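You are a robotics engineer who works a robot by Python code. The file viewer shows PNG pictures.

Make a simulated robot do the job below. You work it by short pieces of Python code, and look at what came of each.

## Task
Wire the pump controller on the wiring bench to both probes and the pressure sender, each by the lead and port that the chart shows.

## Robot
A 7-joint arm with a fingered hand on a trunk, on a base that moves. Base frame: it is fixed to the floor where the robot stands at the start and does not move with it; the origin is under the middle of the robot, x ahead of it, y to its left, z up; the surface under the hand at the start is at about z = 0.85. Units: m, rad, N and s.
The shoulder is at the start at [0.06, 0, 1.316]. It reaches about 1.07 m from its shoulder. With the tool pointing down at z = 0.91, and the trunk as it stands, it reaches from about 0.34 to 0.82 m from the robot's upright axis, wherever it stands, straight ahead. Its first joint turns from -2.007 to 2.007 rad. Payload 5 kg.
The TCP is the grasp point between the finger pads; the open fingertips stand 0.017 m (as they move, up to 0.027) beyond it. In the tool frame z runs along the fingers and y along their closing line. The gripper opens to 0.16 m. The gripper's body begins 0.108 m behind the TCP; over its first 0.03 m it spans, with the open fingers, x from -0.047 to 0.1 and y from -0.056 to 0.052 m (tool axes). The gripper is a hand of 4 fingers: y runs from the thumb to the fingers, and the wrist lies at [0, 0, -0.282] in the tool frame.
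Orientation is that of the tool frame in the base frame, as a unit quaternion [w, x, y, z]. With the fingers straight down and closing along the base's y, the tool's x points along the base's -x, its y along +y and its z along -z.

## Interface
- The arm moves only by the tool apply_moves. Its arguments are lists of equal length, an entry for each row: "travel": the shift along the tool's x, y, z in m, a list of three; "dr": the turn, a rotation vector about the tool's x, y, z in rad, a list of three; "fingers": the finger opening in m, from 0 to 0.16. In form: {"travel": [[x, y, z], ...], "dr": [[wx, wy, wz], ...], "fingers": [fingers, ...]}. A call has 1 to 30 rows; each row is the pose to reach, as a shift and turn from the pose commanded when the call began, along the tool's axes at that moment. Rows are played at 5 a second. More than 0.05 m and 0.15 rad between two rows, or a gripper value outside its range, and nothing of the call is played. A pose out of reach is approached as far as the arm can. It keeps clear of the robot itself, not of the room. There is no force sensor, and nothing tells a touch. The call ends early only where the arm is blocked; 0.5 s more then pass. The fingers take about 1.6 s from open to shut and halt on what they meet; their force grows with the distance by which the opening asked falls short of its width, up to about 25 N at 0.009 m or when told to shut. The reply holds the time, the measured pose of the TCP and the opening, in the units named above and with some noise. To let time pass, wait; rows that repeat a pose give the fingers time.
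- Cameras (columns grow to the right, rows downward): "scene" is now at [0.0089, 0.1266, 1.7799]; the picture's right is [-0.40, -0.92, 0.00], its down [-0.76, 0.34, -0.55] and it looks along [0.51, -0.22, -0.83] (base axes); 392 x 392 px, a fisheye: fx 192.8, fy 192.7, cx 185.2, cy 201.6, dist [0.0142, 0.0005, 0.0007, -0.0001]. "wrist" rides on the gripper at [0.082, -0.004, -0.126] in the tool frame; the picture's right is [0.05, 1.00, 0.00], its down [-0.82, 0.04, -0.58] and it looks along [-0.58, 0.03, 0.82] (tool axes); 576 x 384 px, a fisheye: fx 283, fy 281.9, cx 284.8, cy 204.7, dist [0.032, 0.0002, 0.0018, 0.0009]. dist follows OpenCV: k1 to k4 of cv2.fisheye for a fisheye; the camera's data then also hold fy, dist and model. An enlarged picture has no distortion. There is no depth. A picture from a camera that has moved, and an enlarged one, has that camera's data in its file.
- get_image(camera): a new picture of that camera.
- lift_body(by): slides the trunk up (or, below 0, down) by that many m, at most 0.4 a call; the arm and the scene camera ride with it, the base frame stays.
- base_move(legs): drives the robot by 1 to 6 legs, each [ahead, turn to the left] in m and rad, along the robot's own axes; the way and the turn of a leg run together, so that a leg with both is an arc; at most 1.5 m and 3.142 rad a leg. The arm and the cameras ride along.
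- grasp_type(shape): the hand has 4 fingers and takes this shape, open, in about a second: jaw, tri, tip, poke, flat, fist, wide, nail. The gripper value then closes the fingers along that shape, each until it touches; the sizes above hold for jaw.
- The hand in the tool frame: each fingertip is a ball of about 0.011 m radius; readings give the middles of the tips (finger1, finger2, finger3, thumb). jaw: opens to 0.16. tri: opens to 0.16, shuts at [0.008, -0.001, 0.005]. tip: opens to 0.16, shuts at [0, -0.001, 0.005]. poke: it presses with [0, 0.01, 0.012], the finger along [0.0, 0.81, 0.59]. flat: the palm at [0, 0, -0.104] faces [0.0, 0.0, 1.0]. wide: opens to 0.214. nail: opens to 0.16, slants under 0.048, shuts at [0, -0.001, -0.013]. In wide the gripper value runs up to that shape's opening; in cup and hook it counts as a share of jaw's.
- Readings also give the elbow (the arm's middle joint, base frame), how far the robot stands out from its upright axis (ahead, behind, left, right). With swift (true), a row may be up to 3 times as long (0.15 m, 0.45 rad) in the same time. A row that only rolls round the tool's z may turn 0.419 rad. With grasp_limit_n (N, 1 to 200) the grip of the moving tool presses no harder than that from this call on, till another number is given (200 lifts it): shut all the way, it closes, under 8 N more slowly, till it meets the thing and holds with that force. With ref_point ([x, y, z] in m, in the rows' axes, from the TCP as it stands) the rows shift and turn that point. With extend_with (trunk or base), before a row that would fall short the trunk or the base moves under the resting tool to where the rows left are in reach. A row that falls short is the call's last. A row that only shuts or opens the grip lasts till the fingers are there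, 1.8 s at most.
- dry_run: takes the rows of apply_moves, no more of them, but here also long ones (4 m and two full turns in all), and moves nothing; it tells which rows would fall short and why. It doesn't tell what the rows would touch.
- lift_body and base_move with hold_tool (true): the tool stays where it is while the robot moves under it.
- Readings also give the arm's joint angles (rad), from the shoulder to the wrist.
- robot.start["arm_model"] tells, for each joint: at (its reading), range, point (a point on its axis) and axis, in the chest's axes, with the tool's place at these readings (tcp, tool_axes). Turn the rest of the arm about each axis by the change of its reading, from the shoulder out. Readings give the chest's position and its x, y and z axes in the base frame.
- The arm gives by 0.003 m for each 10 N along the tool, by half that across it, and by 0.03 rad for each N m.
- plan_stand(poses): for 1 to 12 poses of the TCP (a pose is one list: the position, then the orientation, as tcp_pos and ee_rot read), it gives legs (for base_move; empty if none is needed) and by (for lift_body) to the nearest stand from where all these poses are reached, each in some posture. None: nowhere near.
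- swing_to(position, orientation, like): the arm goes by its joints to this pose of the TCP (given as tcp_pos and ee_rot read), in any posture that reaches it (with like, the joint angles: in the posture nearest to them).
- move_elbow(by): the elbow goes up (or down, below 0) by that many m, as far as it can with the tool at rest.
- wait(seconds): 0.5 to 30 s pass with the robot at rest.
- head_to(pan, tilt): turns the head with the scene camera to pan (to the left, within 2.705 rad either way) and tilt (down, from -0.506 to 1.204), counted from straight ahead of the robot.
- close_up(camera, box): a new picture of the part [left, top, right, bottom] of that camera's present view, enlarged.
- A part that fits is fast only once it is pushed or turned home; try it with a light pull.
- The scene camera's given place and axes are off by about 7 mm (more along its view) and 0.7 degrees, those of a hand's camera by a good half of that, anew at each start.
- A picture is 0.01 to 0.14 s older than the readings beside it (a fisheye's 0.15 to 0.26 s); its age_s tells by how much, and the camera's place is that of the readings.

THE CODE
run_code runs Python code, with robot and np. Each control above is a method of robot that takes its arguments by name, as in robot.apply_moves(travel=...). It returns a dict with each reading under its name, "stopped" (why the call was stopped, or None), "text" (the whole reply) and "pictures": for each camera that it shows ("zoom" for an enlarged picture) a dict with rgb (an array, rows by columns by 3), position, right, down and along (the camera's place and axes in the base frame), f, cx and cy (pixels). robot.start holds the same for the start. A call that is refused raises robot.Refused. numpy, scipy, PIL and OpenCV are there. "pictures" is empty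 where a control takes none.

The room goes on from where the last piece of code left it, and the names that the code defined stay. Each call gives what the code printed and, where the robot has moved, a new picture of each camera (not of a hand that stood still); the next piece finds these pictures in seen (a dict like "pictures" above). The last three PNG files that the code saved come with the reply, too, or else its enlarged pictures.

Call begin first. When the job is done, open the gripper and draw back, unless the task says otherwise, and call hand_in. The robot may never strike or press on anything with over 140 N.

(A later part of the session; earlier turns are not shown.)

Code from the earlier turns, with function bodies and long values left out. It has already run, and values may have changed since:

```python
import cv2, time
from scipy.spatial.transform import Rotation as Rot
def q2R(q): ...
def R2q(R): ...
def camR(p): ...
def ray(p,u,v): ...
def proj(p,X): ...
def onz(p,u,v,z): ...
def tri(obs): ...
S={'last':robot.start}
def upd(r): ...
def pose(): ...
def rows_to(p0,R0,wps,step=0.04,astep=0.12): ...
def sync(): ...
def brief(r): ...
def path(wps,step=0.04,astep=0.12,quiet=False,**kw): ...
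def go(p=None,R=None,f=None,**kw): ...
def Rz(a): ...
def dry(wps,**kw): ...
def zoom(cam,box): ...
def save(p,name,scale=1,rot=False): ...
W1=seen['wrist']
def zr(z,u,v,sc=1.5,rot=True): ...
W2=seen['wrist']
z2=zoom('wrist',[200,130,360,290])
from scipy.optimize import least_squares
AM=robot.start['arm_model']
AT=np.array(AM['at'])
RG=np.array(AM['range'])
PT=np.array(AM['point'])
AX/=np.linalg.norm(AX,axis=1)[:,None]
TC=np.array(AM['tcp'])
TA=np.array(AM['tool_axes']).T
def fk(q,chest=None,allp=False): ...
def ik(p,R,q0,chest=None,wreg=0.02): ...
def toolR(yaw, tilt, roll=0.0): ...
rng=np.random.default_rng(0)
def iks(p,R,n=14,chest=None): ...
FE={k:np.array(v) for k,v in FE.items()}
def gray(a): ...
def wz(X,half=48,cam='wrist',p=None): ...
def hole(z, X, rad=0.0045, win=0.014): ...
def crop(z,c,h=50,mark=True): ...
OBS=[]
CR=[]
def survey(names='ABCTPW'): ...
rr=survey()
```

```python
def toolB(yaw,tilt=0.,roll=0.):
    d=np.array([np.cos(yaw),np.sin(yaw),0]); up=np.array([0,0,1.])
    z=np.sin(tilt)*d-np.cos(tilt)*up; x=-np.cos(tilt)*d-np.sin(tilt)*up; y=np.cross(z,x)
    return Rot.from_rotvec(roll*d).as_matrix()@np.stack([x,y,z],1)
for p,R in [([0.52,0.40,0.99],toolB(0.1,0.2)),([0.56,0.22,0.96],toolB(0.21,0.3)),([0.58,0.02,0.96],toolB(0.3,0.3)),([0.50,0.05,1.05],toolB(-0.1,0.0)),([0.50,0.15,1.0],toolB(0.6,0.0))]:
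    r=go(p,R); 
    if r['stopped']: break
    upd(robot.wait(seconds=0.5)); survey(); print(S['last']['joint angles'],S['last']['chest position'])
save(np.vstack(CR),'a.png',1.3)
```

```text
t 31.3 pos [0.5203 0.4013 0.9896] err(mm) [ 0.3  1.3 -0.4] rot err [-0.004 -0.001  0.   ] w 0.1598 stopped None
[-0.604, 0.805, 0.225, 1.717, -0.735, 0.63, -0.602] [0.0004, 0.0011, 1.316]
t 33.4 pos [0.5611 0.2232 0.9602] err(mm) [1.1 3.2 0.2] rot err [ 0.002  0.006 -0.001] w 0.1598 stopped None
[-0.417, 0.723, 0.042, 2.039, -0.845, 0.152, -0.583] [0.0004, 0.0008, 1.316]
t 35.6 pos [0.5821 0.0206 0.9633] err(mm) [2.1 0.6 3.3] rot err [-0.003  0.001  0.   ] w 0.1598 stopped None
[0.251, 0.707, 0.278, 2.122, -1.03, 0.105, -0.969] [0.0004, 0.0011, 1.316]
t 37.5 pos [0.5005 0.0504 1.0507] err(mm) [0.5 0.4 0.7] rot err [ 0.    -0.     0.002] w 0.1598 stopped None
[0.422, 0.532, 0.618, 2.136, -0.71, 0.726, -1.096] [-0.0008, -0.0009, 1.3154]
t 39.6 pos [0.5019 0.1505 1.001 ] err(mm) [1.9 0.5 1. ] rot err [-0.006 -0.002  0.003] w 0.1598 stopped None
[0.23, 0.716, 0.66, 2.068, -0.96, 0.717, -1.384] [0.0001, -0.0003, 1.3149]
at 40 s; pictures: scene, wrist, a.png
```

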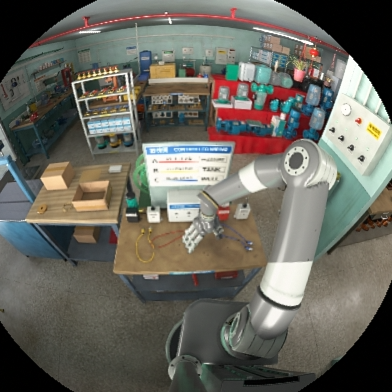

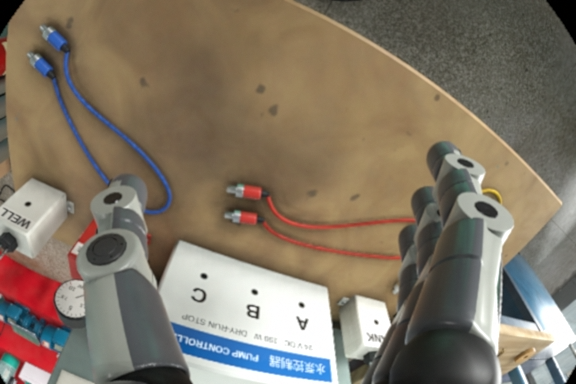

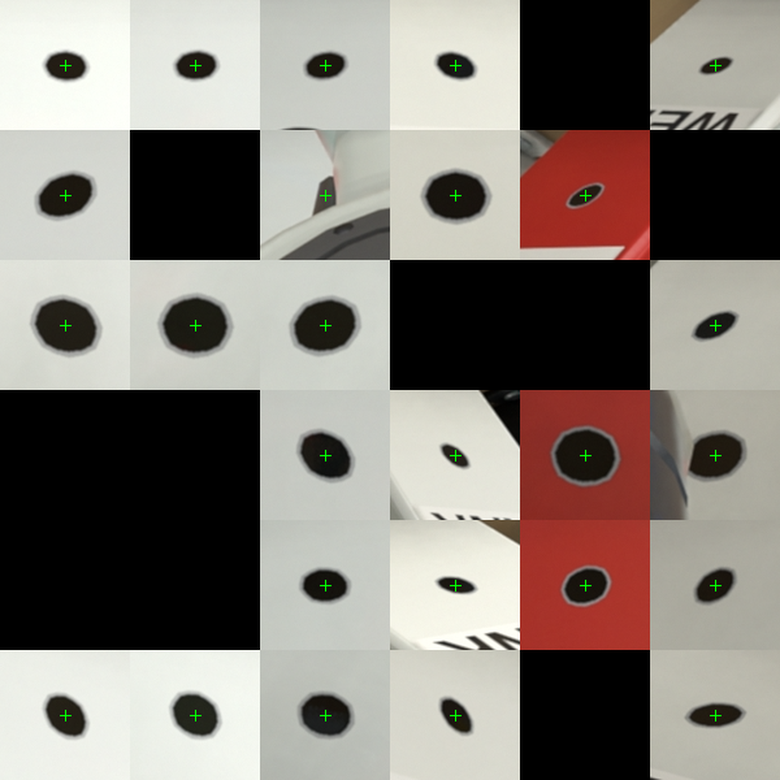

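```python
z=zoom('scene',[138,135,240,200]); save(z,'a.png',2)
OBS=[o for o in OBS if not((o['v']==1 and o['n']=='C') or (o['v']==3 and o['n']=='W'))]
print(S['last']['text'])
wps=[([0.48,0.17,1.10],toolB(0.21)),([0.48,0.17,1.10],toolB(0.21-1.57)),([0.48,0.17,1.10],toolR(0.21,0)),([0.58,0.2,1.0],toolR(0.21,0.87))]
print(dry(wps[:2]))
r=path(wps[:3],astep=0.14); print(r['text'])
print(dry(wps[3:]))
```

```text
time_s: 40.1
tcp_pos: [0.502, 0.1502, 1.0013]
ee_rot: [0.0, -0.295, 0.955, -0.003]
width: 0.1598
shape: jaw
fingertips: [[0.0302, 0.0901, 0.0058], [0.0005, 0.0897, 0.0062], [-0.0297, 0.091, 0.0058], [-0.0009, -0.0929, 0.0041]]
joint angles: [0.23, 0.716, 0.66, 2.068, -0.96, 0.717, -1.384]
elbow: [0.3346, -0.0398, 1.5874]
trunk travel left (down, up): [-0.925, 0.065]
robot x, y, heading: [0.0049, -0.0008, -0.002]
stands out: [0.573, 0.302, 0.345, 0.345]
chest position: [0.0001, -0.0003, 1.3149]
chest axes: [[1.0, 0.0, 0.0], [0.0, 1.0, 0.0], [0.0, 0.0, 1.0]]
head pan, tilt: [0.148, 0.848]
every row is in reach
fingertips at the last pose, as now bent (base frame): [[0.563, 0.219, 1.095], [0.568, 0.189, 1.095], [0.576, 0.16, 1.095], [0.389, 0.151, 1.097]]
t 45.9 pos [0.4802 0.1712 1.101 ] err(mm) [0.2 1.2 1. ] rot err [ 0.004  0.002 -0.002] w 0.1598 stopped None
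time_s: 45.9
tcp_pos: [0.4802, 0.1712, 1.101]
ee_rot: [-0.002, 0.995, 0.104, -0.001]
width: 0.1598
shape: jaw
fingertips: [[0.0302, 0.0901, 0.0058], [0.0005, 0.0897, 0.0062], [-0.0297, 0.091, 0.0058], [-0.0009, -0.0929, 0.0041]]
joint angles: [-0.264, 0.37, 0.136, 2.091, -0.281, 0.801, 1.6]
elbow: [0.2293, 0.0514, 1.6629]
joints allow a turn about the tool's z of: [3.316, -5.236]
trunk travel left (down, up): [-0.925, 0.065]
robot x, y, heading: [0.0049, -0.0008, -0.002]
stands out: [0.587, 0.302, 0.345, 0.345]
chest position: [0.001, 0.0007, 1.3155]
chest axes: [[1.0, 0.0, 0.0], [0.0, 1.0, 0.0], [0.0, 0.0, 1.0]]
head pan, tilt: [0.148, 0.848]
every row is in reach
fingertips at the last pose, as now bent (base frame): [[0.623, 0.117, 1.02], [0.604, 0.113, 0.997], [0.585, 0.108, 0.974], [0.564, 0.292, 0.998]]
at 46 s; pictures: scene, wrist, a.png
```

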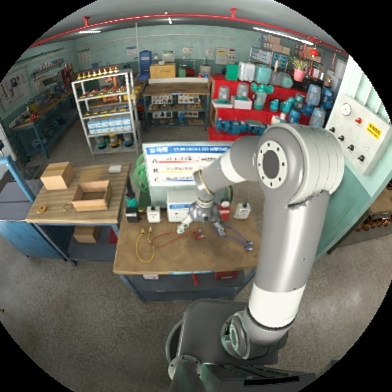

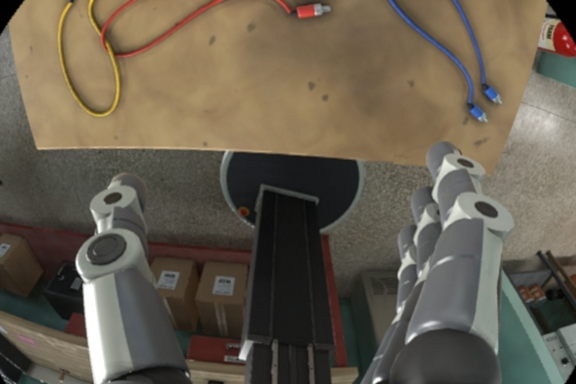

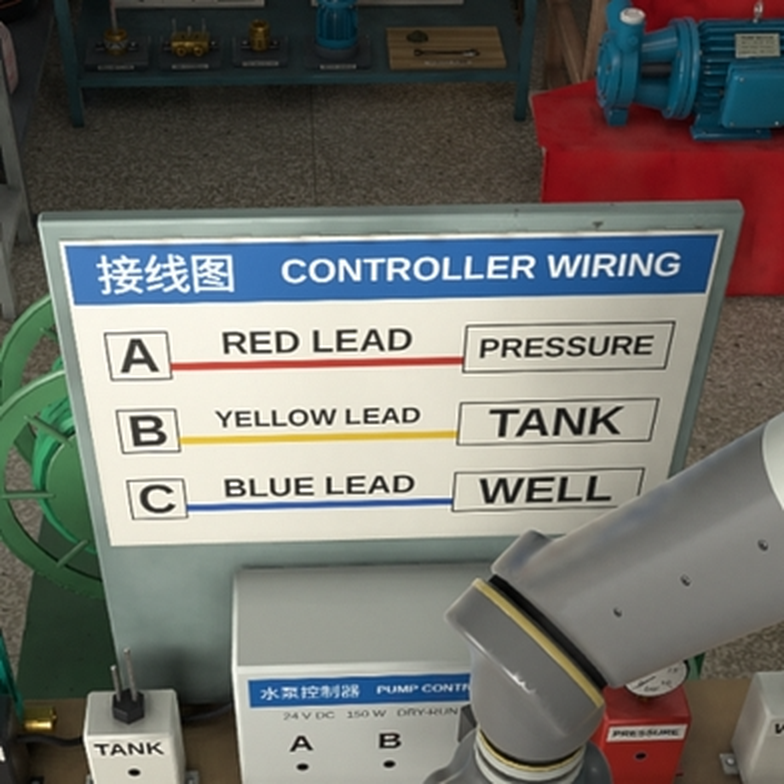

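```python
r=go([0.58,0.2,1.05],toolR(0.21,0.87),step=0.03,astep=0.08); print(r['text'])
upd(robot.wait(seconds=0.5)); CR=[]; survey()
save(np.vstack(CR),'a.png',1.3)
```

```text
t 48.5 pos [0.581  0.2    1.0521] err(mm) [1.  0.  2.1] rot err [-0.005 -0.    -0.   ] w 0.1598 stopped None
time_s: 48.5
tcp_pos: [0.581, 0.2, 1.0521]
ee_rot: [-0.042, 0.902, 0.096, 0.419]
width: 0.1598
shape: jaw
fingertips: [[0.0302, 0.0901, 0.0058], [0.0005, 0.0897, 0.0062], [-0.0297, 0.091, 0.0058], [-0.0009, -0.0929, 0.0041]]
joint angles: [-1.086, 0.724, -0.646, 2.4, 0.19, -0.775, 2.316]
elbow: [0.212, 0.2367, 1.5836]
joints allow a turn about the tool's z of: [2.618, -3.491]
trunk travel left (down, up): [-0.925, 0.065]
robot x, y, heading: [0.0049, -0.0008, -0.002]
stands out: [0.639, 0.302, 0.345, 0.345]
chest position: [0.0001, -0.0002, 1.3171]
chest axes: [[1.0, 0.0, 0.0], [0.0, 1.0, -0.0002], [0.0, 0.0002, 1.0]]
head pan, tilt: [0.15, 0.848]
at 49 s; pictures: scene, wrist, a.png
```

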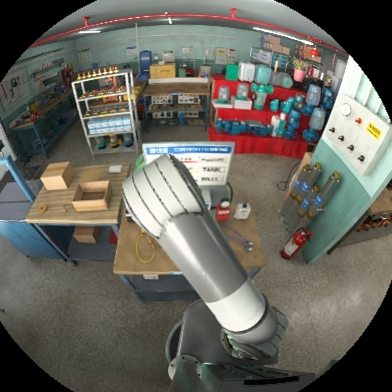

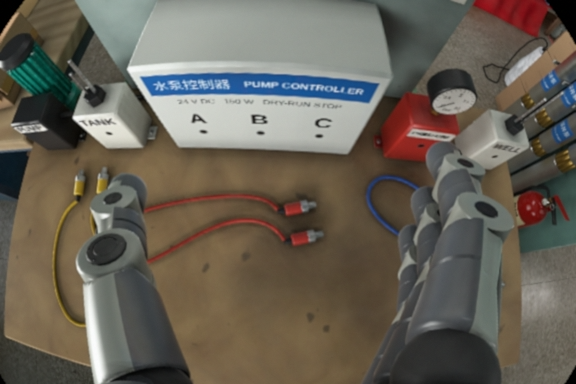

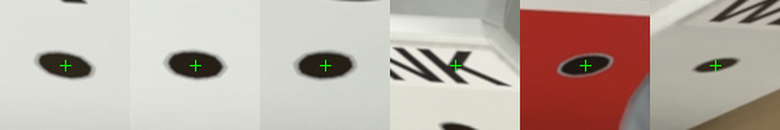

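```python
OBS=[o for o in OBS if not(o['v']==6 and o['n']=='T')]
for n in 'ABCTPW':
    X,res=tri([(o['z'],*o['uv']) for o in OBS if o['n']==n]); FE[n]=X; print(n,X,res)
CR=[]
for p,R in [([0.58,0.40,0.95],toolR(0.21,0.87)),([0.62,0.24,0.93],toolR(0.21,0.87,0.15)),([0.58,0.15,0.95],toolR(-0.2,1.0)),([0.66,0.0,0.94],toolR(0.21,0.87)),([0.58,0.05,0.97],toolR(0.5,1.0,-0.1))]:
    r=go(p,R,step=0.03,astep=0.08)
    if r['stopped']: break
    upd(robot.wait(seconds=0.5)); survey(); print(S['last']['joint angles'],S['last']['chest position'])
save(np.vstack(CR),'a.png',1.3)
```

```text
A [0.6807 0.3172 0.9047] [array([ 0.3, -3.7]), array([-12.7, -10.2]), array([ 9.8, -6.3]), array([4.6, 3.2]), array([  2.4, -20.7])]
B [0.69   0.2484 0.909 ] [array([-3.8, -6.5]), array([ 2.7, -2.5]), array([7.5, 4.5]), array([ 6.1, -9. ])]
C [0.7111 0.1816 0.9027] [array([-3. , -4.3]), array([ -3.6, -13.7]), array([12. , -0.5]), array([11.3, -1.3]), array([-4.4, -3.2]), array([ 12.9, -22. ])]
T [0.6578 0.4493 0.9008] [array([-1.3, -0.6]), array([  1.7, -10.9]), array([1.2, 1.3]), array([2.7, 2.2]), array([-3. ,  0.9])]
P [0.7407 0.0503 0.9008] [array([-7.3, -8. ]), array([ 5.1, -7.6]), array([ 8.1, -1.1]), array([ 10.8, -18.9])]
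W [ 0.7625 -0.0716  0.9049] [array([-2. , -2.4]), array([-10. ,  -7.1]), array([14.3, -0.4]), array([-4.2, -1.8]), array([ 4. , -9.4])]
t 51.0 pos [0.5798 0.4018 0.9535] err(mm) [-0.2  1.8  3.5] rot err [-0.008 -0.001 -0.002] w 0.1598 stopped None
[-1.401, 1.112, -0.621, 1.936, 0.597, -0.429, 2.206] [-0.001, 0.0011, 1.3162]
t 53.1 pos [0.6208 0.2408 0.9316] err(mm) [0.8 0.8 1.6] rot err [-0.002 -0.003 -0.001] w 0.1598 stopped None
[-1.169, 1.147, -0.611, 2.093, 0.438, -0.7, 2.272] [-0.0009, 0.0012, 1.3167]
t 55.2 pos [0.5808 0.1498 0.9527] err(mm) [ 0.8 -0.2  2.7] rot err [ 0.001 -0.    -0.003] w 0.1598 stopped None
[-1.272, 1.175, -0.627, 2.244, 0.859, -0.742, 2.438] [-0.0009, 0.0012, 1.3163]
t 57.3 pos [ 0.659  -0.0016  0.9396] err(mm) [-1.  -1.6 -0.4] rot err [-0.004 -0.005  0.004] w 0.1598 stopped None
[-0.531, 1.138, -0.653, 2.159, -0.07, -1.241, 2.595] [0.0005, -0.0003, 1.317]
t 59.3 pos [0.5793 0.0508 0.9722] err(mm) [-0.7  0.8  2.2] rot err [ 0.001  0.    -0.001] w 0.1598 stopped None
[-0.375, 1.079, -0.565, 2.332, -0.122, -1.719, 2.546] [-0.0006, 0.0002, 1.3164]
at 60 s; pictures: scene, wrist, a.png
```

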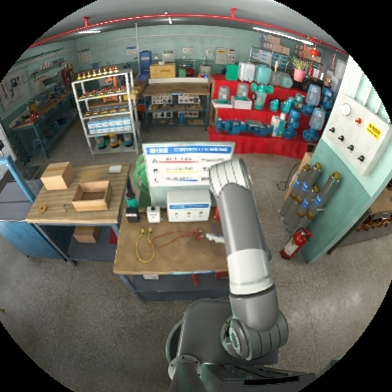

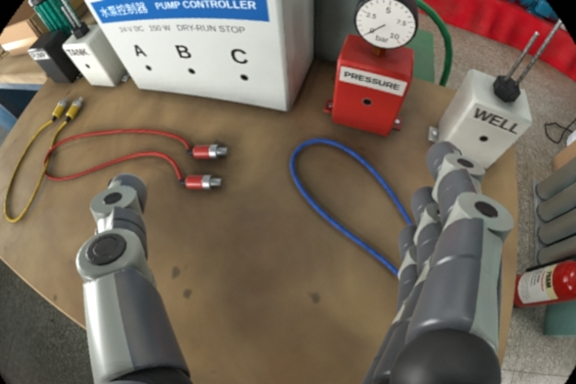

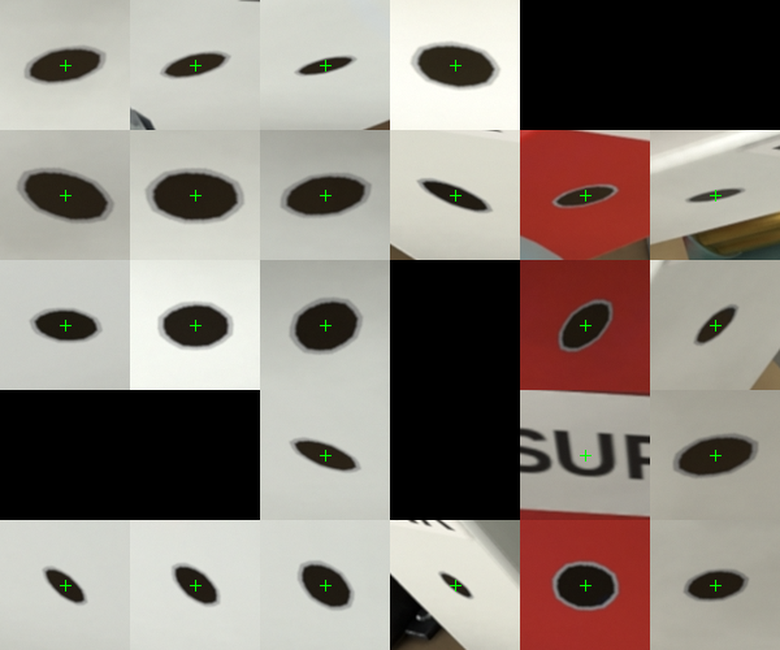

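```python
OBS=[o for o in OBS if not(o['v']==10 and o['n']=='P')]
def orth(R):
    U,_,Vt=np.linalg.svd(R); return U@Vt
def corr(z,c,dv=None):
    R=orth(camR(z)); t=z['position']+R@c[:3]; R2=R@Rot.from_rotvec(c[3:6]).as_matrix()
    if dv is not None: t=t+dv[:3]; R2=Rot.from_rotvec(dv[3:]).as_matrix()@R2
    o=dict(z); o.update(position=t,right=R2[:,0],down=R2[:,1],along=R2[:,2]); 
    if len(c)>6:
        o['f']=z['f']*(1+c[6])
        if 'fy' in z: o['fy']=z['fy']*(1+c[6])
    return o
def BA(OBS,usef=False,sp=0.0005,sr=0.002):
    names=sorted(set(o['n'] for o in OBS)); vs=sorted(set(o['v'] for o in OBS)); nc=7
    def un(x): return x[:nc],{n:x[nc+3*i:nc+3*i+3] for i,n in enumerate(names)},{v:x[nc+3*len(names)+6*i:][:6] for i,v in enumerate(vs)}
    def f(x):
        c,P,D=un(x); r=[]
        for o in OBS: r+=list((proj(corr(o['z'],c,D[o['v']]),P[o['n']])-o['uv'])/0.7)
        for v in vs: r+=list(D[v][:3]/sp)+list(D[v][3:]/sr)
        r+=list(c[:3]/0.004)+list(c[3:6]/0.008)+[c[6]/(0.02 if usef else 1e-5)]
        return np.array(r)
    x0=np.r_[np.zeros(nc),np.concatenate([FE[n] for n in names]),np.zeros(6*len(vs))]
    s=least_squares(f,x0,x_scale=1e-3,loss='soft_l1',max_nfev=30)
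    c,P,D=un(s.x); cov=np.linalg.inv(s.jac.T@s.jac); sd=np.sqrt(np.diag(cov))
    res=s.fun[:2*len(OBS)].reshape(-1,2)*0.7
    print('c',c*1000,'sd',sd[:nc]*1000,'rms px',res.std(),'max',np.abs(res).max())
    for i,n in enumerate(names): print(n,P[n],sd[nc+3*i:nc+3*i+3]*1000)
    print('view sd',np.array(list(D.values())).std(0)*1000)
    return c,P,D,res
t0=time.time()
c,P,D,res=BA(OBS); print(time.time()-t0)
c2,P2,D2,res2=BA(OBS,True)
for v in D: print(v,np.round(D[v]*1000,2))
```

```text
c [ 3.5609 -5.7369 -3.9169 -4.7786 -5.3119  7.5585  0.    ] sd [0.2695 0.6411 1.5108 1.7637 0.8202 1.8409 0.01  ] rms px 0.1550170227990052 max 0.4154526578005857
A [0.6829 0.3186 0.9001] [0.8257 0.3903 1.2813]
B [0.6968 0.2501 0.9001] [0.7984 0.3533 1.2696]
C [0.7109 0.1816 0.8999] [0.7892 0.3485 1.27  ]
P [0.7378 0.0493 0.8998] [0.8717 0.4266 1.2915]
T [0.6559 0.4508 0.9003] [0.9423 0.5957 1.3383]
W [ 0.7637 -0.0781  0.8997] [1.0909 0.6464 1.3944]
view sd [0.2588 0.4249 0.2697 0.8781 1.1816 0.6875]
9.744347333908081
c [ 3.5197 -6.102  -4.8947 -5.9299 -5.2707  7.5375  4.0593] sd [0.2681 0.6884 1.6736 1.9797 0.8395 1.8294 3.0387] rms px 0.1516616803827039 max 0.44011840379710065
A [0.6828 0.3185 0.9002] [0.8197 0.3982 1.2782]
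B [0.6968 0.2501 0.9001] [0.7902 0.3546 1.2645]
C [0.7108 0.1816 0.9   ] [0.778  0.3493 1.2621]
P [0.7377 0.0494 0.8998] [0.8539 0.4433 1.2806]
T [0.6559 0.4505 0.9004] [0.9426 0.6131 1.3419]
W [ 0.7636 -0.0779  0.8997] [1.0677 0.6645 1.3876]
view sd [0.2811 0.3484 0.1905 1.0395 1.0451 0.6785]
0 [ 0.25  0.21 -0.17 -0.1  -0.63  0.99]
1 [-0.1   0.01  0.14  0.27 -0.18  0.21]
2 [-0.34 -0.25 -0.05 -0.64  0.99 -1.68]
3 [-0.08 -0.32  0.06  0.61  0.18 -0.32]
4 [ 0.08  0.29 -0.23  0.28  0.6  -0.33]
5 [ 0.65  0.11 -0.21  0.26 -0.55  1.12]
6 [-0.33  0.05 -0.18  0.03  3.42  0.14]
7 [ 0.06  1.21 -0.05  2.78 -0.08  0.1 ]
8 [-0.08 -0.32  0.74 -0.85 -0.59  0.08]
9 [-0.12 -0.47 -0.03 -0.03  0.68 -0.03]
10 [ 0.23 -0.2   0.39 -0.47 -1.61 -0.59]
11 [-0.04  0.23 -0.06  0.09  0.19 -0.04]
at 60 s; pictures: none, as the robot has not moved
```

```python
CAL=c[:6].copy(); PORT={k:v.copy() for k,v in P.items()}; FE.update(PORT)
YAW=0.201; U=np.array([np.cos(YAW),np.sin(YAW),0]); V=np.array([-np.sin(YAW),np.cos(YAW),0]); Z=np.array([0,0,1.])
def B(u,v,z): return u*U+v*V+z*Z
def toB(X): return np.array([X@U,X@V,X[2]])
for k in PORT: print(k,toB(PORT[k]))
def wimg(): return corr(robot.get_image(camera='wrist')['pictures']['wrist'],CAL)
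def wzc(X,half=48,p=None):
    if p is None: p=wimg()
    z=wz(np.array(X),half,p=p)
    return None if z is None else corr(z,CAL)
def ortho(z,c,half=0.04,zz=0.858,n=800,grid=0.01):
    # top view in bench axes (up = +u, left = +v) of the plane z=zz
    t=np.linspace(half,-half,n); vv,uu=np.meshgrid(c[1]+t,c[0]+t)
    X=uu[...,None]*U+vv[...,None]*V+zz*Z
    d=(X-z['position'])@camR(z); fy=z.get('fy',z['f'])
    if z.get('model')=='fisheye':
        rr=np.hypot(d[...,0],d[...,1]); th=np.arctan2(rr,d[...,2]); k=z['dist']; td=th*(1+k[0]*th**2+k[1]*th**4+k[2]*th**6+k[3]*th**8)
        mx=z['cx']+z['f']*td*d[...,0]/rr; my=z['cy']+fy*td*d[...,1]/rr
    else:
        mx=z['cx']+z['f']*d[...,0]/d[...,2]; my=z['cy']+fy*d[...,1]/d[...,2]
    a=cv2.remap(np.asarray(z['rgb']).astype(np.uint8),mx.astype(np.float32),my.astype(np.float32),cv2.INTER_CUBIC)
    if grid:
        b=a.copy()
        for ax in (0,1):
            for g in np.arange(np.ceil((c[ax]-half)/grid),np.floor((c[ax]+half)/grid)+1)*grid:
                px=int(round((c[ax]+half-g)/(2*half)*(n-1)))
                if ax==0: cv2.line(b,(0,px),(n,px),(255,255,255),1); cv2.putText(a,'%.3f'%g,(2,px-2),0,0.4,(0,255,255),1); cv2.putText(b,'%.3f'%g,(2,px-2),0,0.4,(0,255,255),1)
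                else: cv2.line(b,(px,0),(px,n),(255,255,255),1); cv2.putText(a,'%.3f'%g,(px+2,12),0,0.4,(0,255,255),1); cv2.putText(b,'%.3f'%g,(px+2,12),0,0.4,(0,255,255),1)
        a=cv2.addWeighted(a,0.7,b,0.3,0)
    return a
RP=B(0.645,0.045,0.858)
za=wzc(RP)
r=go(B(0.66,0.05,0.95),toolR(YAW,0.8),step=0.03,astep=0.08); upd(robot.wait(seconds=0.5))
zb=wzc(RP,60)
save(ortho(za,toB(RP)),'a.png'); save(ortho(zb,toB(RP)),'b.png')
```

```text
A [0.7327 0.1758 0.9001]
B [0.7328 0.106  0.9001]
C [0.7328 0.036  0.8999]
P [ 0.7328 -0.099   0.8998]
T [0.7327 0.3107 0.9003]
W [ 0.7327 -0.229   0.8997]
t 61.2 pos [0.6365 0.183  0.9507] err(mm) [-0.2  2.2  0.7] rot err [-0.001  0.003  0.005] w 0.1598 stopped None
at 62 s; pictures: scene, wrist, a.png, b.png
```

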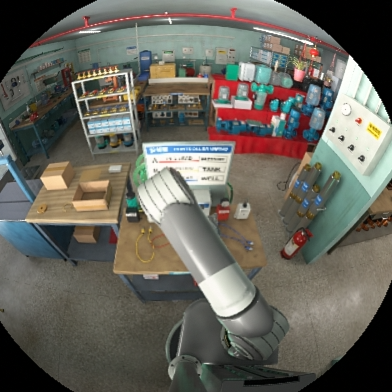

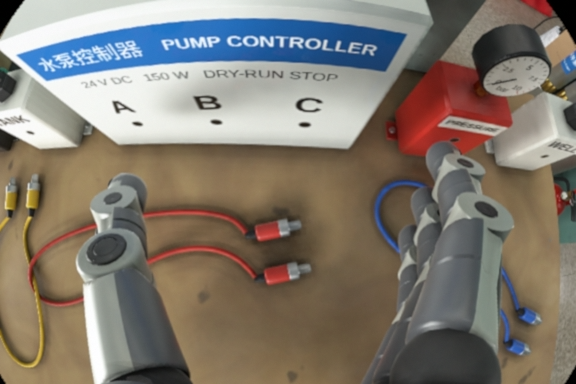

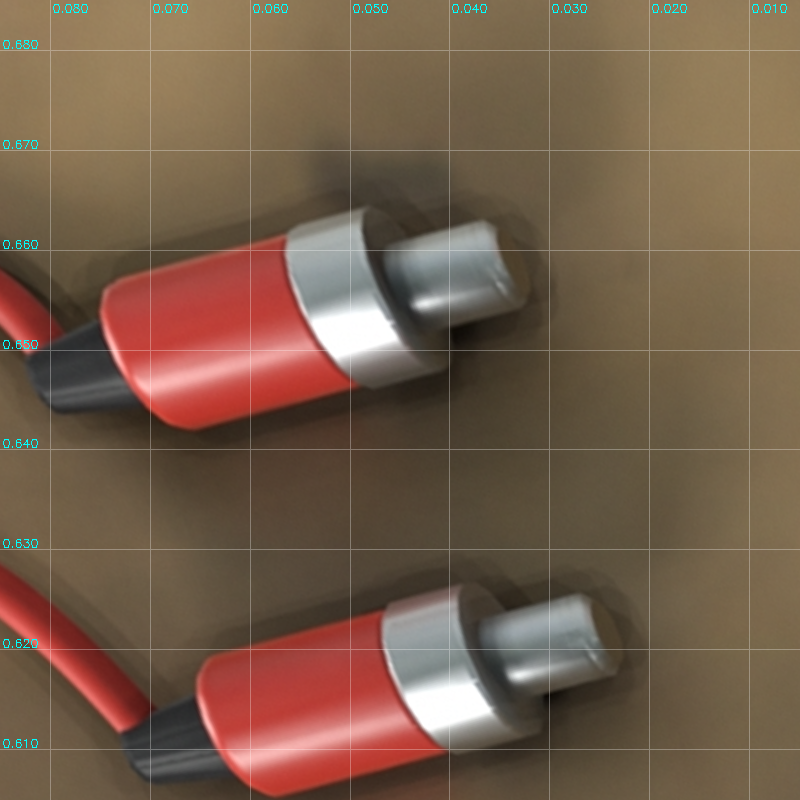

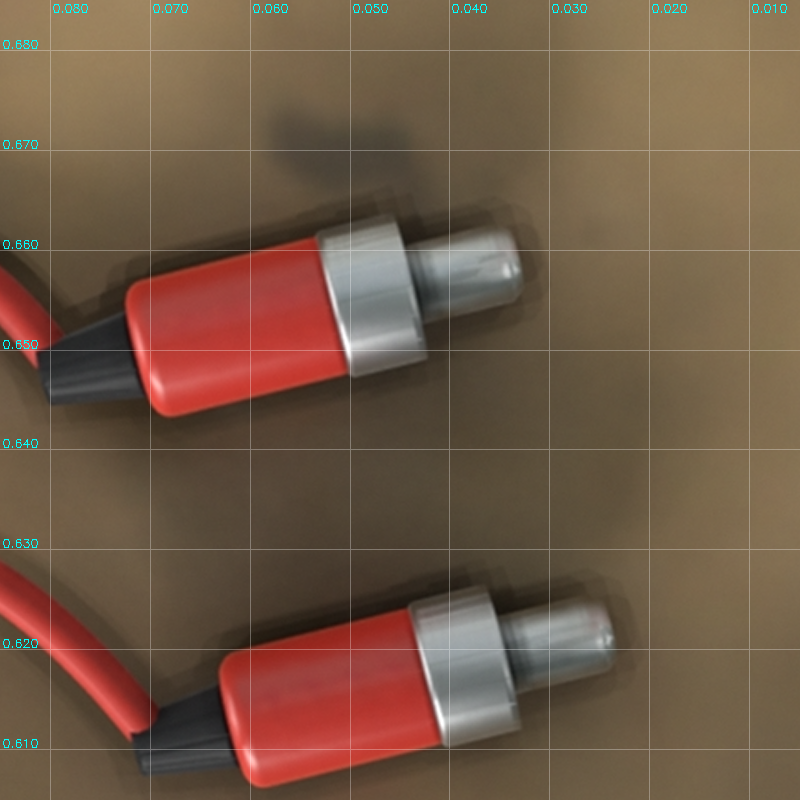

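```python
r=go(B(0.62,0.20,0.97),toolR(YAW,0.8),step=0.03,astep=0.08)
r=upd(robot.grasp_type(shape='tip')); S['f']=0.16
r=go(B(0.62,0.34,0.94),toolR(YAW,0.8),0.06,step=0.03,astep=0.08); upd(robot.wait(seconds=1.0))
print(S['last']['text'])
p=wimg(); YP=B(0.68,0.35,0.857)
za=wzc(YP,60,p)
save(ortho(za,toB(YP),zz=0.857),'a.png'); save(ortho(p,[0.62,0.30],half=0.2,zz=0.853,grid=0.05),'b.png')
```

```text
t 63.3 pos [0.5693 0.3204 0.9719] err(mm) [1.7 0.6 1.9] rot err [-0.001  0.003  0.005] w 0.1598 stopped None
t 65.7 pos [0.5396 0.4604 0.9411] err(mm) [-0.   3.5  1.1] rot err [-0.003  0.001  0.   ] w 0.0813 stopped None
time_s: 67.0
tcp_pos: [0.5395, 0.4602, 0.941]
ee_rot: [-0.039, 0.917, 0.094, 0.386]
width: 0.0599
shape: tip
fingertips: [[0.0301, 0.1234, -0.0147], [0.0004, 0.0397, 0.0054], [-0.0298, 0.1246, -0.0143], [-0.0005, -0.043, 0.0045]]
joint angles: [-1.56, 1.175, -0.703, 1.843, 0.545, -0.188, 2.276]
elbow: [0.0908, 0.3669, 1.4384]
trunk travel left (down, up): [-0.925, 0.065]
robot x, y, heading: [0.0049, -0.0008, -0.002]
stands out: [0.592, 0.302, 0.541, 0.345]
chest position: [-0.0004, 0.0004, 1.3167]
chest axes: [[1.0, 0.0, 0.0], [0.0, 1.0, -0.0003], [0.0, 0.0003, 1.0]]
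head pan, tilt: [0.148, 0.848]
at 67 s; pictures: scene, wrist, a.png, b.png
```

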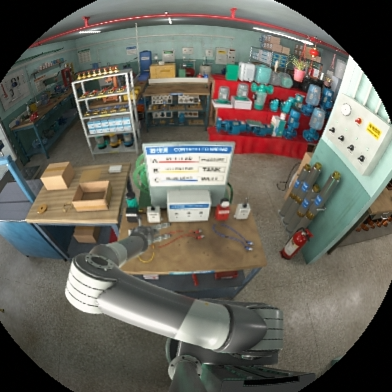

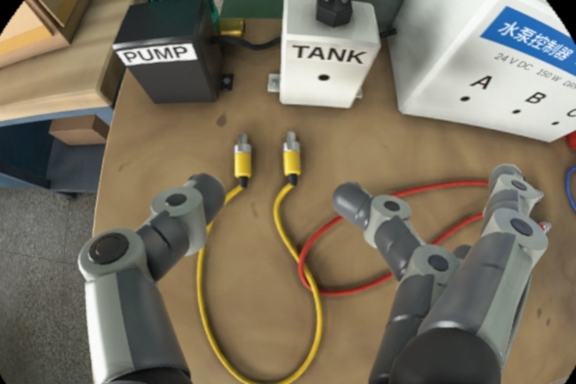

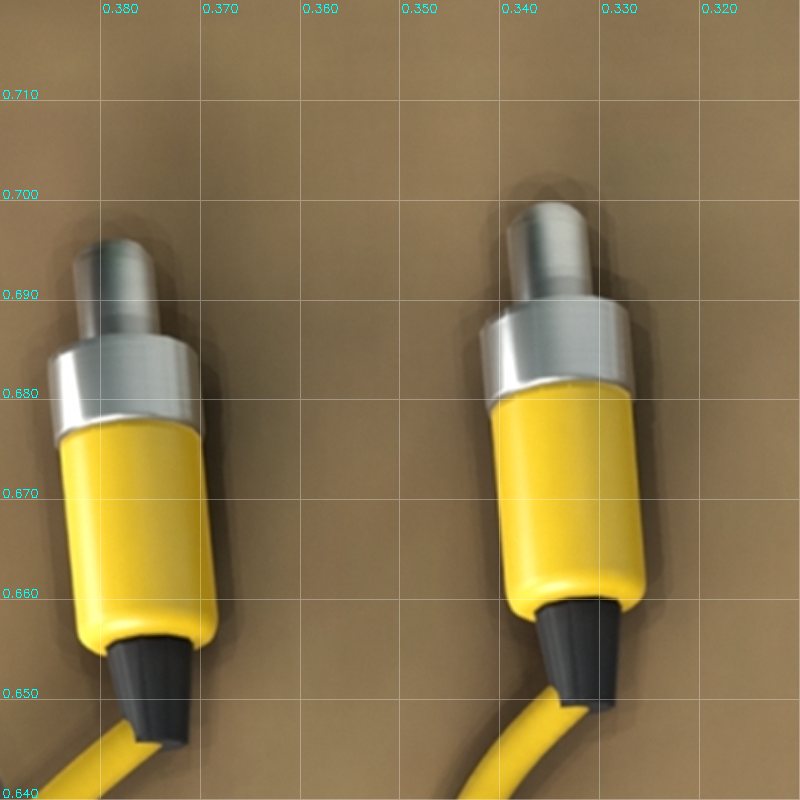

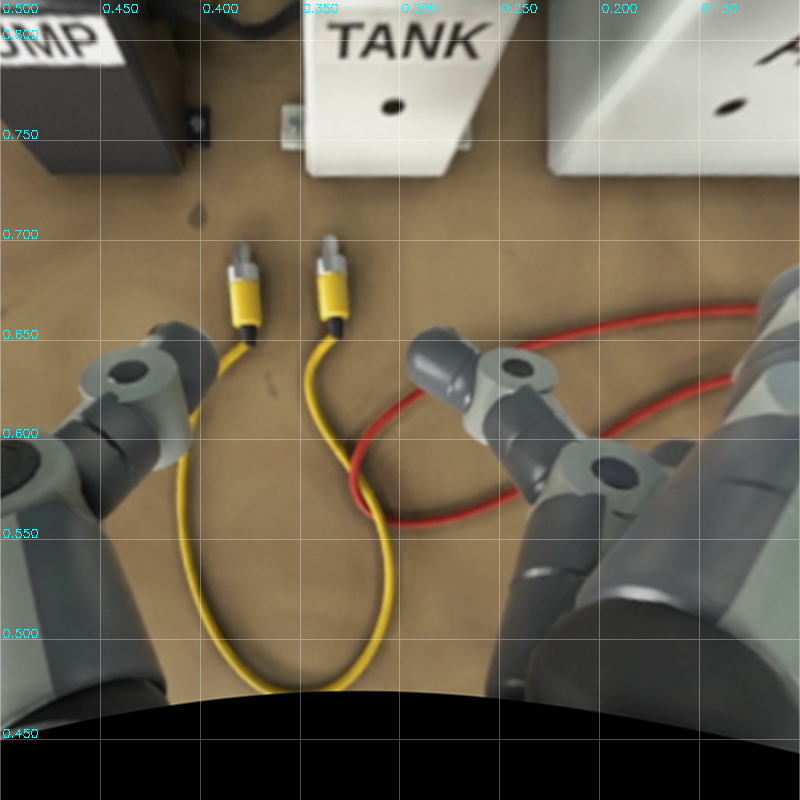

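```python
from scipy.ndimage import map_coordinates
PR=dict(rb=0.004,lb=0.011,rr=0.0073,lr=0.0082,rB=0.007,lB=0.030,rk=0.0044,lk=0.040,re=0.0026,rt=0.0030)
def dvec(yaw,pit): return np.array([np.cos(pit)*np.cos(yaw),np.cos(pit)*np.sin(yaw),np.sin(pit)])
def projN(z,X):
    d=(X-z['position'])@camR(z); return np.stack([z['cx']+z['f']*d[:,0]/d[:,2],z['cy']+z['f']*d[:,1]/d[:,2]],1)
def plugpts(z,x,pr,held=False):
    Sx=x[:3]; d=dvec(x[3],x[4]); w=z['position']-Sx; a=w-d*(w@d); h=np.linalg.norm(a); a/=h; b=np.cross(d,a)
    P=[];T=[];K=[]
    def sil(s0,s1,r0,r1,n,k):
        for sg in (1,-1):
            for t in np.linspace(0,1,n):
                s=s0+(s1-s0)*t; r=r0+(r1-r0)*t; ca=r/h; e=a*ca+sg*b*np.sqrt(1-ca*ca)
                P.append(Sx+d*s+r*e); T.append(d*(s1-s0)+e*(r1-r0)); K.append(k)
    def arc(s,r,amax,n,k):
        for t in np.linspace(-amax,amax,n):
            P.append(Sx+d*s+r*(a*np.cos(t)+b*np.sin(t))); T.append(-a*np.sin(t)+b*np.cos(t)); K.append(k)
    sil(0.0035,0.009,pr['rb'],pr['rb'],6,'barrel')
    sil(-0.0068,-0.0012,pr['rr'],pr['rr'],6,'ring')
    if held: sil(-0.0125,-0.0098,pr['rB'],pr['rB'],3,'body')
    else: sil(-0.026,-0.0105,pr['rB'],pr['rB'],10,'body')
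    arc(-pr['lr'],pr['rr']-0.0002,1.2,13,'rear')
    arc(0,pr['rr']-0.0003,1.2,13,'front')
    sg=1 if (w@d-pr['lb'])<0 else -1
    for t in np.linspace(-0.7,0.7,5):
        P.append(Sx+d*pr['lb']+pr['rt']*(sg*a*np.cos(t)+b*np.sin(t))); T.append(-sg*a*np.sin(t)+b*np.cos(t)); K.append('tip')
    if (w@d+pr['lB'])<0.01: arc(-pr['lB'],pr['rk'],0.9,7,'boot')
    P=np.array(P); T=np.array(T); T/=np.linalg.norm(T,axis=1)[:,None]
    uv=projN(z,P); t=projN(z,P+1e-4*T)-uv; t/=np.linalg.norm(t,axis=1)[:,None]
    return uv,np.stack([-t[:,1],t[:,0]],1),np.array(K)
def edges(z,uv,nr,Rg):
    if '_g' not in z: z['_g']=cv2.GaussianBlur(np.asarray(z['rgb']).astype(np.float32),(0,0),0.9)
    g=z['_g']; s=np.arange(-Rg-1,Rg+1.01,0.25); tg=np.stack([nr[:,1],-nr[:,0]],1); prof=0
    for o in (-2,0,2):
        xy=uv[:,None,:]+s[None,:,None]*nr[:,None,:]+o*tg[:,None,:]
        prof=prof+np.stack([map_coordinates(g[...,c],[xy[...,1],xy[...,0]],order=1,mode='nearest') for c in range(3)],-1)/3
    gr=np.linalg.norm(prof[:,8:]-prof[:,:-8],axis=2)/2; ss=s[4:-4]
    sc=gr*np.exp(-0.5*(ss/(Rg*1.0))**2); i=sc.argmax(1); off=ss[i]; m=gr[np.arange(len(i)),i]
    H,Wd=g.shape[:2]; ok=(m>4)&(i>0)&(i<len(ss)-1)&(uv[:,0]>4)&(uv[:,0]<Wd-4)&(uv[:,1]>4)&(uv[:,1]<H-4)
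    return uv+off[:,None]*nr,ok
def fitplug(zs,x0,held=False,prior=None,free=(),ranges=(14,9,6,4,3),verbose=True):
    x=np.r_[x0,[PR[k] for k in free]].astype(float)
    def prof(x): 
        pr=dict(PR); pr.update({k:x[5+i] for i,k in enumerate(free)}); return pr
    for Rg in ranges:
        E=[]
        for z in zs:
            uv,nr,K=plugpts(z,x,prof(x),held); e,ok=edges(z,uv,nr,Rg); E.append((e,nr,ok,K))
        def f(x):
            r=[]
            for z,(e,nr,ok,K) in zip(zs,E):
                uv,_,K2=plugpts(z,x,prof(x),held)
                if len(uv)!=len(e): uv=uv[:len(e)] if len(uv)>len(e) else np.vstack([uv,e[len(uv):]])
                r+=list((((uv-e)*nr).sum(1))[ok])
            if prior is not None: r+=list(prior(x))
            return np.array(r)
        s=least_squares(f,x,x_scale=np.r_[[1e-3]*3,0.03,0.03,[1e-3]*len(free)],loss='soft_l1',f_scale=1.0,max_nfev=15); x=s.x
    sd=np.sqrt(np.diag(np.linalg.inv(s.jac.T@s.jac+1e-9*np.eye(len(x)))))
    if verbose: print('shoulder(uvz)',toB(x[:3]),'yaw-bench %.3f pitch %.3f'%(x[3]-YAW,x[4]),'med res %.2f n %d'%(np.median(np.abs(s.fun)),len(s.fun)),'sd',np.round(sd[:5]*1000,1),{k:round(x[5+i]*1000,2) for i,k in enumerate(free)})
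    return x
def drawplug(z,x,held=False,sc=1.5,extra=(),pr=None):
    a=cv2.resize(np.asarray(z['rgb']).astype(np.uint8),None,fx=sc,fy=sc,interpolation=cv2.INTER_CUBIC)
    uv,nr,K=plugpts(z,x,pr or PR,held)
    for u in uv: cv2.circle(a,(int(round((u[0]+.5)*sc-.5)),int(round((u[1]+.5)*sc-.5))),1,(0,255,0),-1)
    for X in extra:
        u=proj(z,X); cv2.drawMarker(a,(int(round((u[0]+.5)*sc-.5)),int(round((u[1]+.5)*sc-.5))),(255,0,255),cv2.MARKER_CROSS,14,1)
    return a
def flat(x): return [(x[2]-0.8572)/0.00003,x[4]/0.0005]
y2=fitplug([za],np.r_[B(0.6845,0.378,0.8572),YAW+0.07,0],prior=flat)
y1=fitplug([za],np.r_[B(0.6885,0.3345,0.8572),YAW+0.07,0],prior=flat)
save(drawplug(za,y1),'a.png')
rf=fitplug([zb],np.r_[B(0.656,0.0435,0.8572),YAW-1.36,0],prior=flat)
save(drawplug(zb,rf),'b.png')
```

```text
shoulder(uvz) [0.6836 0.3777 0.8572] yaw-bench 0.096 pitch 0.000 med res 0.51 n 77 sd [0.  0.  0.  3.  0.5] {}
shoulder(uvz) [0.6873 0.3345 0.8572] yaw-bench 0.082 pitch 0.000 med res 0.25 n 77 sd [0.  0.  0.  2.8 0.5] {}
shoulder(uvz) [0.6561 0.0439 0.8572] yaw-bench -1.346 pitch -0.000 med res 0.47 n 77 sd [0.1 0.  0.  4.  0.5] {}
at 67 s; pictures: a.png, b.png
```

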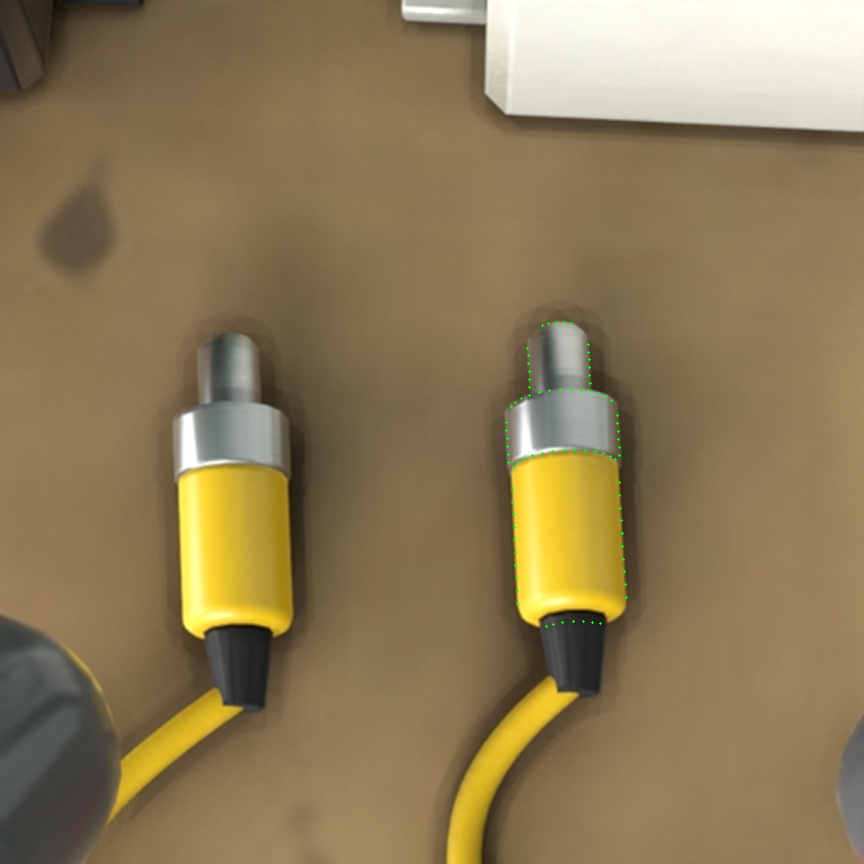

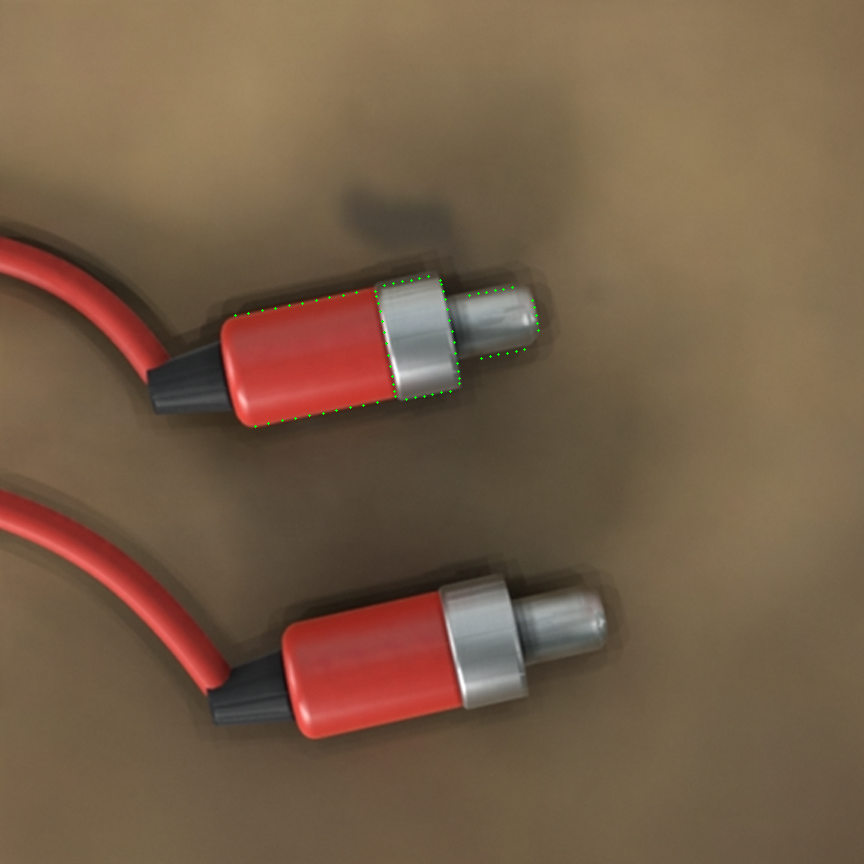

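```python
PR['lB']=0.028
r=upd(robot.move_elbow(by=0.12)); brief(r); print(r['joint angles'],r['elbow'])
zs=[za]
for p_,R_ in [(B(0.64,0.385,0.90),toolR(YAW+0.09,0.8,0.08)),(B(0.665,0.37,0.905),toolR(YAW+0.09,0.65,0.08))]:
    r=go(p_,R_,0.03,step=0.03,astep=0.08); upd(robot.wait(seconds=0.7)); print(r['joint angles'])
    zs.append(wzc(y2[:3]-0.008*U))
for z in zs:
    x=fitplug([z],y2,prior=flat,free=('rb','lb','rr','lr','rB','lB'))
save(drawplug(zs[1],y2),'a.png'); save(drawplug(zs[2],y2),'b.png')
```

```text
t 69.0 pos [0.5391 0.4606 0.9411] err(mm) [-0.5  3.7  1.1] rot err [-0.004  0.003  0.004] w 0.0599 stopped None
[-1.196, 1.005, -0.257, 1.841, 1.199, -0.513, 1.478] [0.1948, 0.3161, 1.4918]
t 70.1 pos [0.55   0.5059 0.9015] err(mm) [-0.3  0.9  1.5] rot err [-0.001  0.005  0.   ] w 0.0265 stopped None
[-1.246, 1.157, -0.302, 1.641, 1.36, -0.445, 1.236]
t 71.7 pos [0.577  0.4959 0.9066] err(mm) [-0.7  0.6  1.6] rot err [-0.004 -0.002  0.001] w 0.0312 stopped None
[-1.108, 1.112, -0.244, 1.564, 1.759, -0.309, 0.628]
shoulder(uvz) [0.6838 0.3774 0.8572] yaw-bench 0.081 pitch 0.000 med res 0.31 n 84 sd [0.1 0.  0.  2.7 0.5] {'rb': np.float64(2.76), 'lb': np.float64(10.82), 'rr': np.float64(7.06), 'lr': np.float64(8.27), 'rB': np.float64(7.02), 'lB': np.float64(28.64)}
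shoulder(uvz) [0.6861 0.3771 0.8572] yaw-bench 0.090 pitch 0.000 med res 0.24 n 80 sd [0.1 0.  0.  1.7 0.5] {'rb': np.float64(3.96), 'lb': np.float64(10.87), 'rr': np.float64(7.43), 'lr': np.float64(8.22), 'rB': np.float64(6.93), 'lB': np.float64(28.13)}
shoulder(uvz) [0.6845 0.3775 0.8572] yaw-bench 0.090 pitch -0.000 med res 0.26 n 79 sd [0.  0.  0.  1.8 0.5] {'rb': np.float64(3.17), 'lb': np.float64(11.18), 'rr': np.float64(7.54), 'lr': np.float64(8.02), 'rB': np.float64(7.03), 'lB': np.float64(28.07)}
at 72 s; pictures: scene, wrist, a.png, b.png
```

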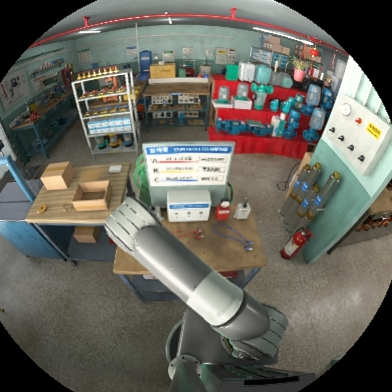

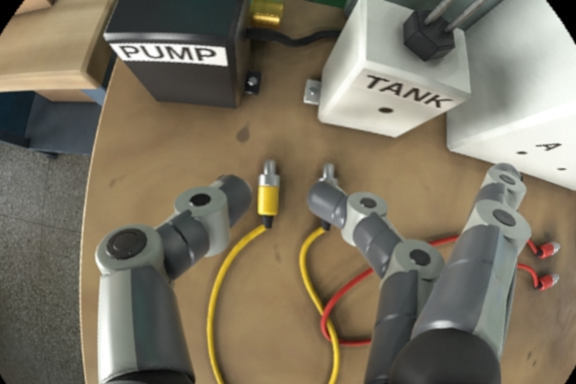

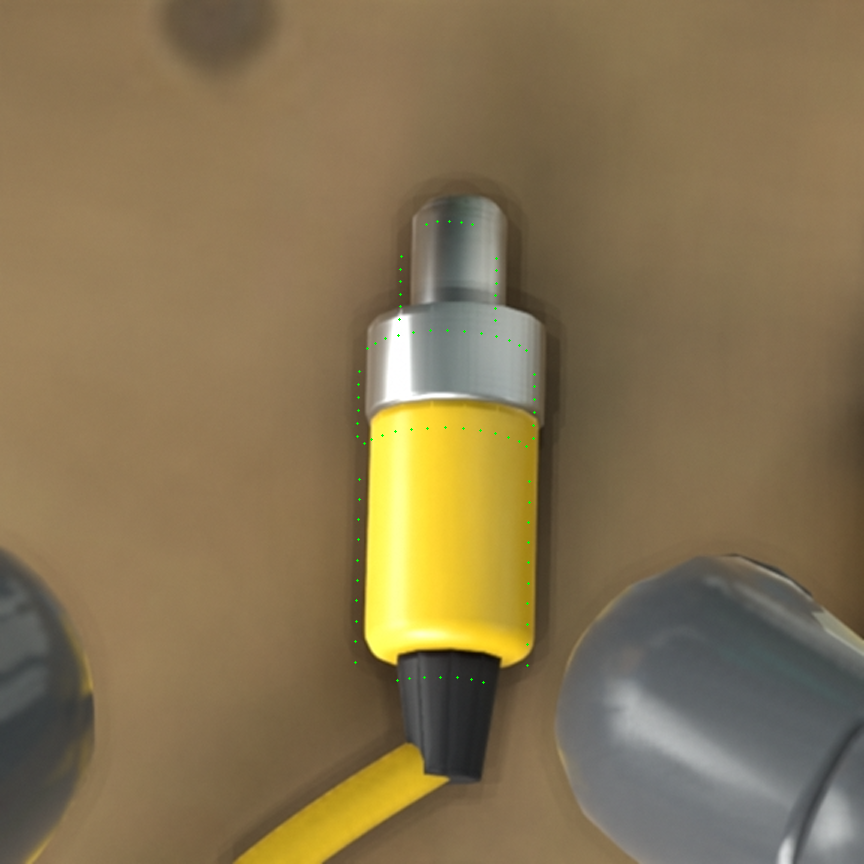

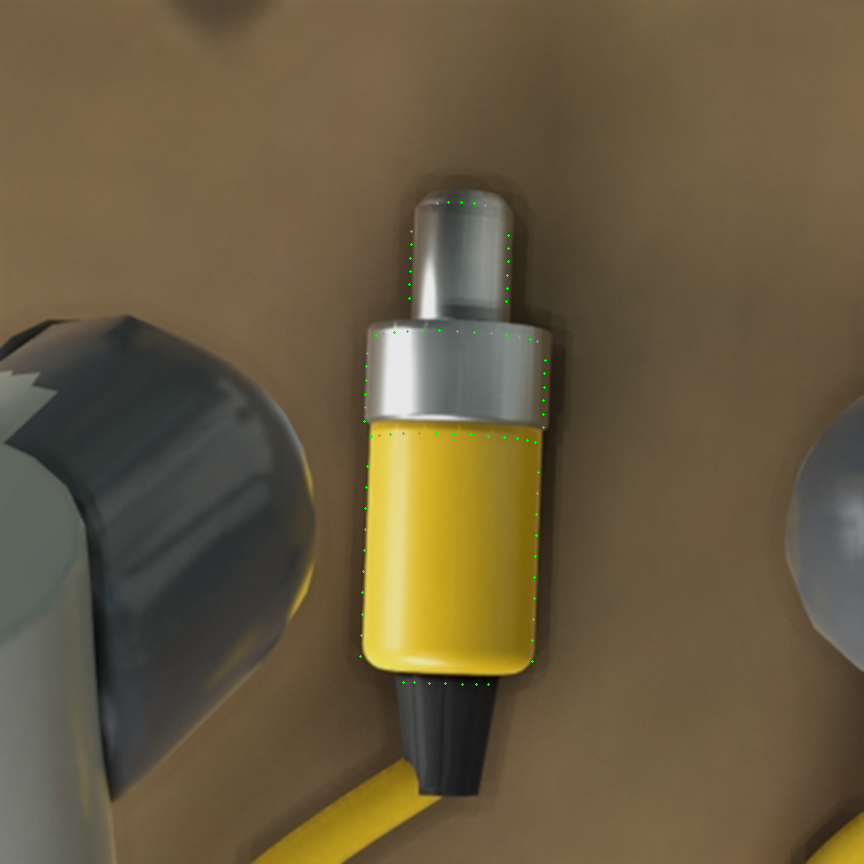

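```python
PR.update(rb=0.00395,lb=0.011,rr=0.00745,lr=0.0081,rB=0.007,lB=0.028)
L=[];LC=[];FT=[];J=[]
for i in range(10):
    r=upd(robot.wait(seconds=0.5)); p_,R_=pose(); pw=robot.get_image(camera='wrist')['pictures']['wrist']
    L.append(np.r_[p_-S['cmd'][0],Rot.from_matrix(R_@S['cmd'][1].T).as_rotvec()]); Rc=orth(camR(pw))
    LC.append(np.r_[R_.T@(pw['position']-p_),Rot.from_matrix(R_.T@Rc).as_rotvec()]); FT.append(r['fingertips']); J.append(r['joint angles'])
print(np.array(L)*1000); print(np.array(LC)); print(np.mean(FT,0),np.std(FT,0)); print(np.std(J,0))
```

```text
[[-0.4416  0.7823  1.2    -3.7412 -2.1099  0.8807]
 [-0.4416  0.7823  1.2    -3.7412 -2.1099  0.8807]
 [-0.4416  0.7823  1.2    -3.7412 -2.1099  0.8807]
 [-0.3416  0.7823  1.2    -3.7412 -2.1099  0.8807]
 [-0.4416  0.7823  1.2    -3.7412 -2.1099  0.8807]
 [-0.3416  0.7823  1.2    -3.7412 -2.1099  0.8807]
 [-0.4416  0.7823  1.2    -3.7412 -2.1099  0.8807]
 [-0.4416  0.7823  1.2    -3.7412 -2.1099  0.8807]
 [-0.4416  0.7823  1.2    -3.7412 -2.1099  0.8807]
 [-0.4416  0.7823  1.2    -3.7412 -2.1099  0.8807]]
[[ 0.0807 -0.0057 -0.1264 -0.4906 -0.4654  1.4655]
 [ 0.0807 -0.0057 -0.1264 -0.4906 -0.4654  1.4654]
 [ 0.0807 -0.0057 -0.1264 -0.4905 -0.4654  1.4654]
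 [ 0.0806 -0.0057 -0.1264 -0.4906 -0.4654  1.4654]
 [ 0.0807 -0.0057 -0.1264 -0.4905 -0.4653  1.4654]
 [ 0.0806 -0.0057 -0.1264 -0.4905 -0.4653  1.4655]
 [ 0.0807 -0.0057 -0.1264 -0.4905 -0.4653  1.4655]
 [ 0.0807 -0.0057 -0.1264 -0.4906 -0.4654  1.4654]
 [ 0.0807 -0.0057 -0.1264 -0.4906 -0.4654  1.4655]
 [ 0.0807 -0.0057 -0.1264 -0.4905 -0.4653  1.4654]]
[[ 0.0298  0.1236 -0.0136]
 [ 0.0005  0.025   0.0061]
 [-0.0294  0.1248 -0.0147]
 [ 0.0003 -0.0275  0.0041]] [[0. 0. 0.]
 [0. 0. 0.]
 [0. 0. 0.]
 [0. 0. 0.]]
[0. 0. 0. 0. 0. 0. 0.]
at 77 s; pictures: scene, wrist
```

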